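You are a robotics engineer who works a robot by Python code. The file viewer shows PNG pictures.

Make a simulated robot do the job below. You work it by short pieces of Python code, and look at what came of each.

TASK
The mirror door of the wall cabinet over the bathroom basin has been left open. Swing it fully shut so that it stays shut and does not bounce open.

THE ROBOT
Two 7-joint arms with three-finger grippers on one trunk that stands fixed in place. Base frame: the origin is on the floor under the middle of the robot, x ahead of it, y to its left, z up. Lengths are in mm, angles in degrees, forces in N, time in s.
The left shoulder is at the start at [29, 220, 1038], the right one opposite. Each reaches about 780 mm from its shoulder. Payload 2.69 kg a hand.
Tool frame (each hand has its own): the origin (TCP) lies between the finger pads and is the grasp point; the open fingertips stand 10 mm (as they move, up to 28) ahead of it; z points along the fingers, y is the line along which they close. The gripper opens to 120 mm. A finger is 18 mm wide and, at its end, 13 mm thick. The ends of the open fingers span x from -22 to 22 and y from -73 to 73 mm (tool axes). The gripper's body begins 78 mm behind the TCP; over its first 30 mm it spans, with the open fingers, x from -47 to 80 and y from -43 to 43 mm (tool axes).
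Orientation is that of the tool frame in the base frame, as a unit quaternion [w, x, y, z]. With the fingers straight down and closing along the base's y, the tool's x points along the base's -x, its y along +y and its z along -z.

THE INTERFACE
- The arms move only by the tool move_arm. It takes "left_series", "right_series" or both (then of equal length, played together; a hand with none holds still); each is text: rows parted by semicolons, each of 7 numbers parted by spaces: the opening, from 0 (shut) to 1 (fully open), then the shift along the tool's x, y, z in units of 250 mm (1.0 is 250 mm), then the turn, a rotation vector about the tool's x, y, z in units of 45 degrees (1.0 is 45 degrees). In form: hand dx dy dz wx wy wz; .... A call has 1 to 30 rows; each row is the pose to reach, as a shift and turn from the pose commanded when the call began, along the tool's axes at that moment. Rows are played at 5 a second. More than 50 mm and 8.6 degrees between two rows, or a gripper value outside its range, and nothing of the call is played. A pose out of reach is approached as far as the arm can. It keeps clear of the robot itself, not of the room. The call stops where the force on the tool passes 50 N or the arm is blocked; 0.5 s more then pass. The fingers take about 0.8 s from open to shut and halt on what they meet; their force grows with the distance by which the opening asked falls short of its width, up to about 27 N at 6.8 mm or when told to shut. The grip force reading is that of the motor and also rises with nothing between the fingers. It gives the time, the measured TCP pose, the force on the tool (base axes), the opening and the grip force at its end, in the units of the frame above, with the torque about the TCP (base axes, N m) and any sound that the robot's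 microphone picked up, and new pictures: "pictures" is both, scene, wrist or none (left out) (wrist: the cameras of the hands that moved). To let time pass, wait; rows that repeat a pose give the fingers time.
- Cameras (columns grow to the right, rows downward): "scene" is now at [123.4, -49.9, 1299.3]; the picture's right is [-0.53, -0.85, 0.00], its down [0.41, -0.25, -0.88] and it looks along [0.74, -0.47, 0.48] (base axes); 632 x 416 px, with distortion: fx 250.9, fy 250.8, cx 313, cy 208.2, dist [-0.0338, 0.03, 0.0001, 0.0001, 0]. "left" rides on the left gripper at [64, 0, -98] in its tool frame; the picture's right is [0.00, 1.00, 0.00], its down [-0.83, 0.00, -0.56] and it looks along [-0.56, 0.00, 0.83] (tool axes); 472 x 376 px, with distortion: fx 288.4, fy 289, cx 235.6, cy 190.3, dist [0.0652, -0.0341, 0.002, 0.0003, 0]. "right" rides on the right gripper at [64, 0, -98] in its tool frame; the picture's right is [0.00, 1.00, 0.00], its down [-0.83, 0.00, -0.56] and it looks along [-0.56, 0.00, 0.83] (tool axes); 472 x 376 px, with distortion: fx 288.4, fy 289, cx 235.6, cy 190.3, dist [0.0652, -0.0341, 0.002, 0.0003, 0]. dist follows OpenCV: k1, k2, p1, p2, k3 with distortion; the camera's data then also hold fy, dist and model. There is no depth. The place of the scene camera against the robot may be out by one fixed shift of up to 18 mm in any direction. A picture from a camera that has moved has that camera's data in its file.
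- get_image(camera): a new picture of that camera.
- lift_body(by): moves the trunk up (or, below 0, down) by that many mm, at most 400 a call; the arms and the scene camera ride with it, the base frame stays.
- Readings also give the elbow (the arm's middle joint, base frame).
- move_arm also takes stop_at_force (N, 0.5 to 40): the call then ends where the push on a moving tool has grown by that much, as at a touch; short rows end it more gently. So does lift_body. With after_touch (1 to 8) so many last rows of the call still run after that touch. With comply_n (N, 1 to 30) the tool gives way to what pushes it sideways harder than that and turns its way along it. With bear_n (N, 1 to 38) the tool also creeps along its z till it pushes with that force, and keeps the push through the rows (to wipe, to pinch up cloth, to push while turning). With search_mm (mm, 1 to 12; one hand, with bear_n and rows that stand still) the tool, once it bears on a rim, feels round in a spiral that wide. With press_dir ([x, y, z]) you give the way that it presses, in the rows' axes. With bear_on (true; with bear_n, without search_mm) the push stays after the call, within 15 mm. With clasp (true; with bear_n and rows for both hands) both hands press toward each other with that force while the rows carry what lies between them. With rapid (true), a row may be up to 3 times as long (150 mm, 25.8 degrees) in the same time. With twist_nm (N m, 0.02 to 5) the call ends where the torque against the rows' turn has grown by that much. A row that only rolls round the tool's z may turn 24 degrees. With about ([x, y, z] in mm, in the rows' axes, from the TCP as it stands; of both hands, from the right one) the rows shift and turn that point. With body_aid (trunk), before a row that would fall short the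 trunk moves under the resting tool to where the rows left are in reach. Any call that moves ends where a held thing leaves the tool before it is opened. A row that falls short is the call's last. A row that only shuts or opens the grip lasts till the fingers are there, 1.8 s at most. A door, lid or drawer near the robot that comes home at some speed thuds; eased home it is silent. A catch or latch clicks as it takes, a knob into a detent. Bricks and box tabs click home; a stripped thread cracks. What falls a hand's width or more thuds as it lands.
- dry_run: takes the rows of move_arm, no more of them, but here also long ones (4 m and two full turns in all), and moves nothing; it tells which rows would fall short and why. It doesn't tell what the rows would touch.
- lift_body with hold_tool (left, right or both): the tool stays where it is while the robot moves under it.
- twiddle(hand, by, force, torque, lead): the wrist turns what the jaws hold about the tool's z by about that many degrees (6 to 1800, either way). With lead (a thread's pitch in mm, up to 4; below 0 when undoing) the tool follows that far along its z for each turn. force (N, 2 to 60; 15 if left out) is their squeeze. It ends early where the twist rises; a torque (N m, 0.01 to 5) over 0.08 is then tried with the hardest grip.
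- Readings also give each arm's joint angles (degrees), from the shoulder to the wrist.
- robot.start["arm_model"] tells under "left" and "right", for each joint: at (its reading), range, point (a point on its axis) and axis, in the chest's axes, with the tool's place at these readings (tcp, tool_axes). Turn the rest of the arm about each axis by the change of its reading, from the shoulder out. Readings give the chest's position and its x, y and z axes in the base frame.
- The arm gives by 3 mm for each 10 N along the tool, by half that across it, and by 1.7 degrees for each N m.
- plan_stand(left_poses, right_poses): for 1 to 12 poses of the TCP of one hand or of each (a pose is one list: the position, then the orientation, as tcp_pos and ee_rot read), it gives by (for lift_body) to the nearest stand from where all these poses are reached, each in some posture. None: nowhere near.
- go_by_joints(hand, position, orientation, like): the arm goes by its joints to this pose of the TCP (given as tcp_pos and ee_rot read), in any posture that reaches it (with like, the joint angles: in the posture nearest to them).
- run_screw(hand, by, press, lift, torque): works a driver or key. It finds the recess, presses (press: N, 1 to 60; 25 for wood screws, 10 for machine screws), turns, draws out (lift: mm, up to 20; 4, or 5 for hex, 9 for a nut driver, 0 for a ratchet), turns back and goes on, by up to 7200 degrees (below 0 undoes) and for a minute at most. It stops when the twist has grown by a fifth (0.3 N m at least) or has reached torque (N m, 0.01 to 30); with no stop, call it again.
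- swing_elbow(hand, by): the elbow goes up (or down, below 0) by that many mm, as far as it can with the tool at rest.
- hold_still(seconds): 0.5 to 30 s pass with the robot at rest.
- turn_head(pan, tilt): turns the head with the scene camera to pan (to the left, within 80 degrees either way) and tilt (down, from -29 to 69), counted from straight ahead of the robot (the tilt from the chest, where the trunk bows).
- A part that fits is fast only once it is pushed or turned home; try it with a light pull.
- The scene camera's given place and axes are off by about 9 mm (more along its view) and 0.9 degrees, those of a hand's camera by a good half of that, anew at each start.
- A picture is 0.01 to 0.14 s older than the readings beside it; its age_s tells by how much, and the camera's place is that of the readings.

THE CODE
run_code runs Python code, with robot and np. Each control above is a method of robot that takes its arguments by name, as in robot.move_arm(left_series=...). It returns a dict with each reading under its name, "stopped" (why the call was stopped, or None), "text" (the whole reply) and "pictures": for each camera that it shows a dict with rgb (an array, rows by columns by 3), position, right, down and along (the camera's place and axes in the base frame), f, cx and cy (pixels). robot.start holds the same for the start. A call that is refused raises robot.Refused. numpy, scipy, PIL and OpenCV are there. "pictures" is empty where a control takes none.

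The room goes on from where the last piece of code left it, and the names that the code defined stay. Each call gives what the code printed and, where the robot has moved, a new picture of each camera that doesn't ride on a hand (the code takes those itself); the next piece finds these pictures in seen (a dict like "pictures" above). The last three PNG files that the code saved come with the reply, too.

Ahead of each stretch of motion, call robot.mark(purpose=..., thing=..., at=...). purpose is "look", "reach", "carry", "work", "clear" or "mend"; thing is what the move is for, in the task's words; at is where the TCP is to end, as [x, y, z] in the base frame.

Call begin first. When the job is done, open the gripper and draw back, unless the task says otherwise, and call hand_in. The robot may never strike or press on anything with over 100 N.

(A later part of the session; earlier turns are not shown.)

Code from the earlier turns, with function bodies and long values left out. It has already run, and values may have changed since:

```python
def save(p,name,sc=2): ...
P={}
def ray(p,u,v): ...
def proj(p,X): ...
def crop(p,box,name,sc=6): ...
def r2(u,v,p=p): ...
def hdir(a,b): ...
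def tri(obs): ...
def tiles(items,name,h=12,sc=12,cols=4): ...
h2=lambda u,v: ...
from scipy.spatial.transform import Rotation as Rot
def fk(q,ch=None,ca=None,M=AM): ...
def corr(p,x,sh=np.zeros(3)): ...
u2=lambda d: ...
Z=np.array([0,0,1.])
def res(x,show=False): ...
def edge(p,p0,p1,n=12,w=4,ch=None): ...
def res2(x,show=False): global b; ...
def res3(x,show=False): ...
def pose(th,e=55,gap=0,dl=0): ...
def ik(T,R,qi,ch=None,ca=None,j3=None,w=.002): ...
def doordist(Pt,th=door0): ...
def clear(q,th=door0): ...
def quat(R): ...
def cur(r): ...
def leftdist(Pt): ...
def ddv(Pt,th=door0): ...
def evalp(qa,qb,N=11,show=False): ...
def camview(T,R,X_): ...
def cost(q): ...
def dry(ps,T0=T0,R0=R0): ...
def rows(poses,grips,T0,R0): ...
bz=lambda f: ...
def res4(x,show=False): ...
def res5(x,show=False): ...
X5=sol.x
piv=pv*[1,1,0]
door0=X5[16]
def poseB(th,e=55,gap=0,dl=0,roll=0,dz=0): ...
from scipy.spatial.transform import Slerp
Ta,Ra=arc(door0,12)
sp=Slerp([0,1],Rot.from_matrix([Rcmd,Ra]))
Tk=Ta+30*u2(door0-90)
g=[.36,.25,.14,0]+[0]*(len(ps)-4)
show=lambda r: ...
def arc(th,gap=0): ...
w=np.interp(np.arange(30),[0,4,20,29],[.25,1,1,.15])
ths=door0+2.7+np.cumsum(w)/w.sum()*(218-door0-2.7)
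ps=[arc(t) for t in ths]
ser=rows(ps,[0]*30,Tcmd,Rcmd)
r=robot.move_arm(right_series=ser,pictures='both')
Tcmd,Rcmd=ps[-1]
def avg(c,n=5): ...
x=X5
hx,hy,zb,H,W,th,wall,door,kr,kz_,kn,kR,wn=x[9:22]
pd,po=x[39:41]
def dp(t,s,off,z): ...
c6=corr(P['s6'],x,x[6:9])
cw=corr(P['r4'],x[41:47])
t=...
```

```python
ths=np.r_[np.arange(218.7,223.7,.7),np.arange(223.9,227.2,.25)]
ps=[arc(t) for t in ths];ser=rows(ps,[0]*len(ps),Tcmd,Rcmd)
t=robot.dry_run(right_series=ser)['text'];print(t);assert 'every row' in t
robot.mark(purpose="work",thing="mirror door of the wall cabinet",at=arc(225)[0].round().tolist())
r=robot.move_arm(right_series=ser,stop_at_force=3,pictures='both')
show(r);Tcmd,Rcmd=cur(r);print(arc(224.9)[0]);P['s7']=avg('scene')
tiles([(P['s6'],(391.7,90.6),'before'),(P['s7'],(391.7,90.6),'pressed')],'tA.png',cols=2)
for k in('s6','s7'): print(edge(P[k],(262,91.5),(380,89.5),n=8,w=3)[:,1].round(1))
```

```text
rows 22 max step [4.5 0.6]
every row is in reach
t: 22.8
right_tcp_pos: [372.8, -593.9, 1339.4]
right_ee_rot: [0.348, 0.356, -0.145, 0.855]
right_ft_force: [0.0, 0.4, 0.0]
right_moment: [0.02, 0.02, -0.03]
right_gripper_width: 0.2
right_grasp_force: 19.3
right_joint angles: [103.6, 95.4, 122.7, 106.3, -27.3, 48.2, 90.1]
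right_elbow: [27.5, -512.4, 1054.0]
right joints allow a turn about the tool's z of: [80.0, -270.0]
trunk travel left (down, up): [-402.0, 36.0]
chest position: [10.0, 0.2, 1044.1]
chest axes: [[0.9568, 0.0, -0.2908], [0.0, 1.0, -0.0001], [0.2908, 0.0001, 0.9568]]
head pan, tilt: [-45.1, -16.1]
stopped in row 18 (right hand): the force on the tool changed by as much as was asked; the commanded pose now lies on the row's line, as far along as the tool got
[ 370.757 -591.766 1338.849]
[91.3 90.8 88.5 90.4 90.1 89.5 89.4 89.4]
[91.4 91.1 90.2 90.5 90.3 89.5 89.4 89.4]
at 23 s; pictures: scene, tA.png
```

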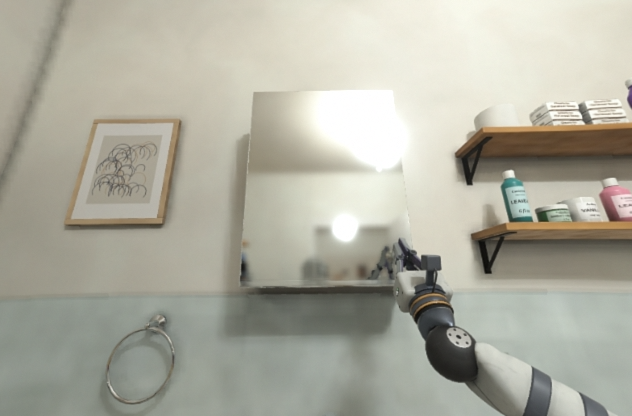

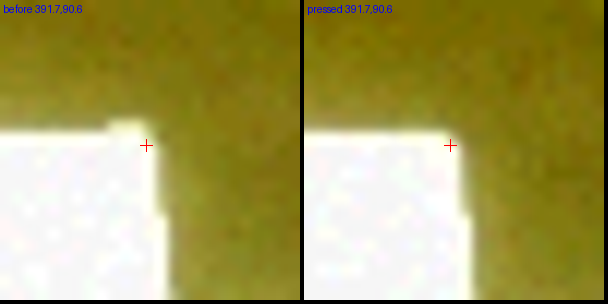

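```python
Te,Re=poseB(225,58,125,0,dz=-90);sp=Slerp([0,1],Rot.from_matrix([Rcmd,Re]));Tk=Tcmd-80*u2(-45)
ff=(1-np.cos(np.linspace(0,np.pi,12)[1:]))/2
ps=[((1-f)**2*Tcmd+2*f*(1-f)*Tk+f*f*Te,sp(min(f,1)).as_matrix()) for f in ff]
ser=rows(ps,[0,0,0,.15,.35,.55,.75,.9,1,1,1],Tcmd,Rcmd)
t=robot.dry_run(right_series=ser)['text'];print(t);assert 'every row' in t
robot.mark(purpose="clear",thing="mirror door of the wall cabinet",at=Te.round().tolist())
r=robot.move_arm(right_series=ser,pictures='both');show(r)
P['s8']=avg('scene');P['r5']=avg('right');save(P['r5'],'r5.png')
print(edge(P['s8'],(262,91.5),(380,89.5),n=8,w=3)[:,1].round(1))
```

```text
rows 11 max step [23.   1.9]
every row is in reach
t: 25.3
right_tcp_pos: [283.9, -504.1, 1244.0]
right_ee_rot: [0.367, 0.255, -0.103, 0.889]
right_ft_force: [0.2, -0.2, -0.7]
right_moment: [0.01, 0.01, 0.01]
right_gripper_width: 119.5
right_grasp_force: 0.1
right_joint angles: [99.8, 113.3, 99.8, 135.2, -55.9, 77.6, 109.6]
right_elbow: [-58.5, -498.4, 1055.2]
right joints allow a turn about the tool's z of: [70.0, -310.0]
trunk travel left (down, up): [-402.0, 36.0]
chest position: [10.7, 0.1, 1043.2]
chest axes: [[0.9566, 0.0, -0.2913], [0.0, 1.0, 0.0], [0.2913, 0.0, 0.9566]]
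head pan, tilt: [-45.1, -16.1]
[91.3 90.7 88.3 90.4 90.  89.5 89.4 89.4]
at 25 s; pictures: scene, r5.png
```

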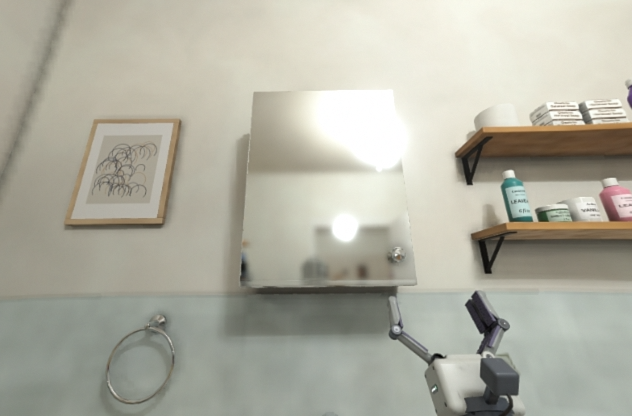

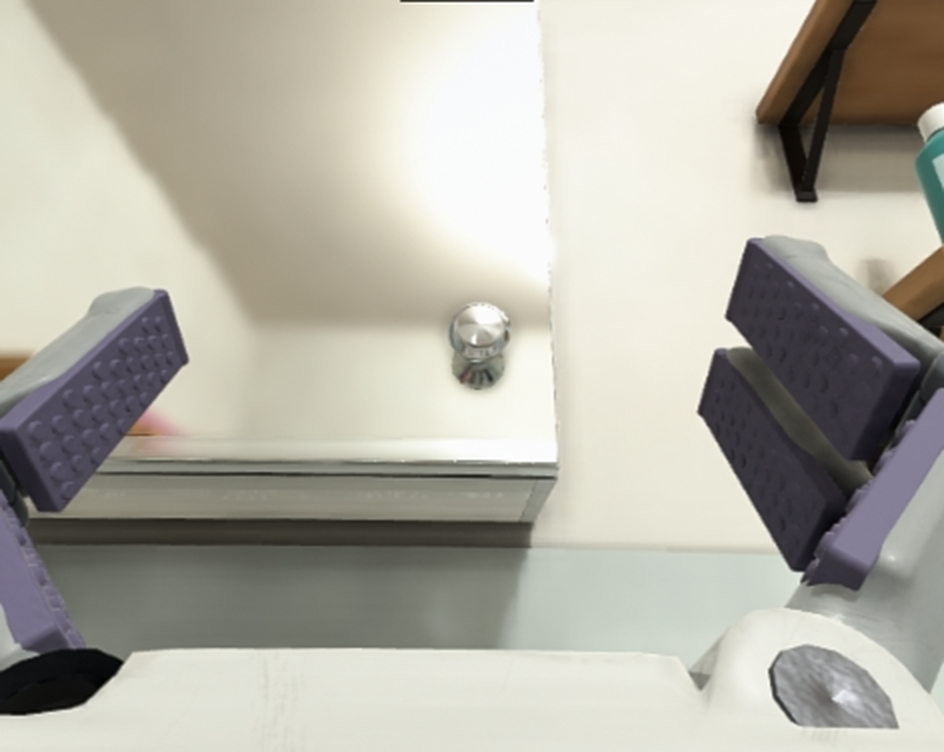

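Request:
hand_in()

```text
Handed in.
```

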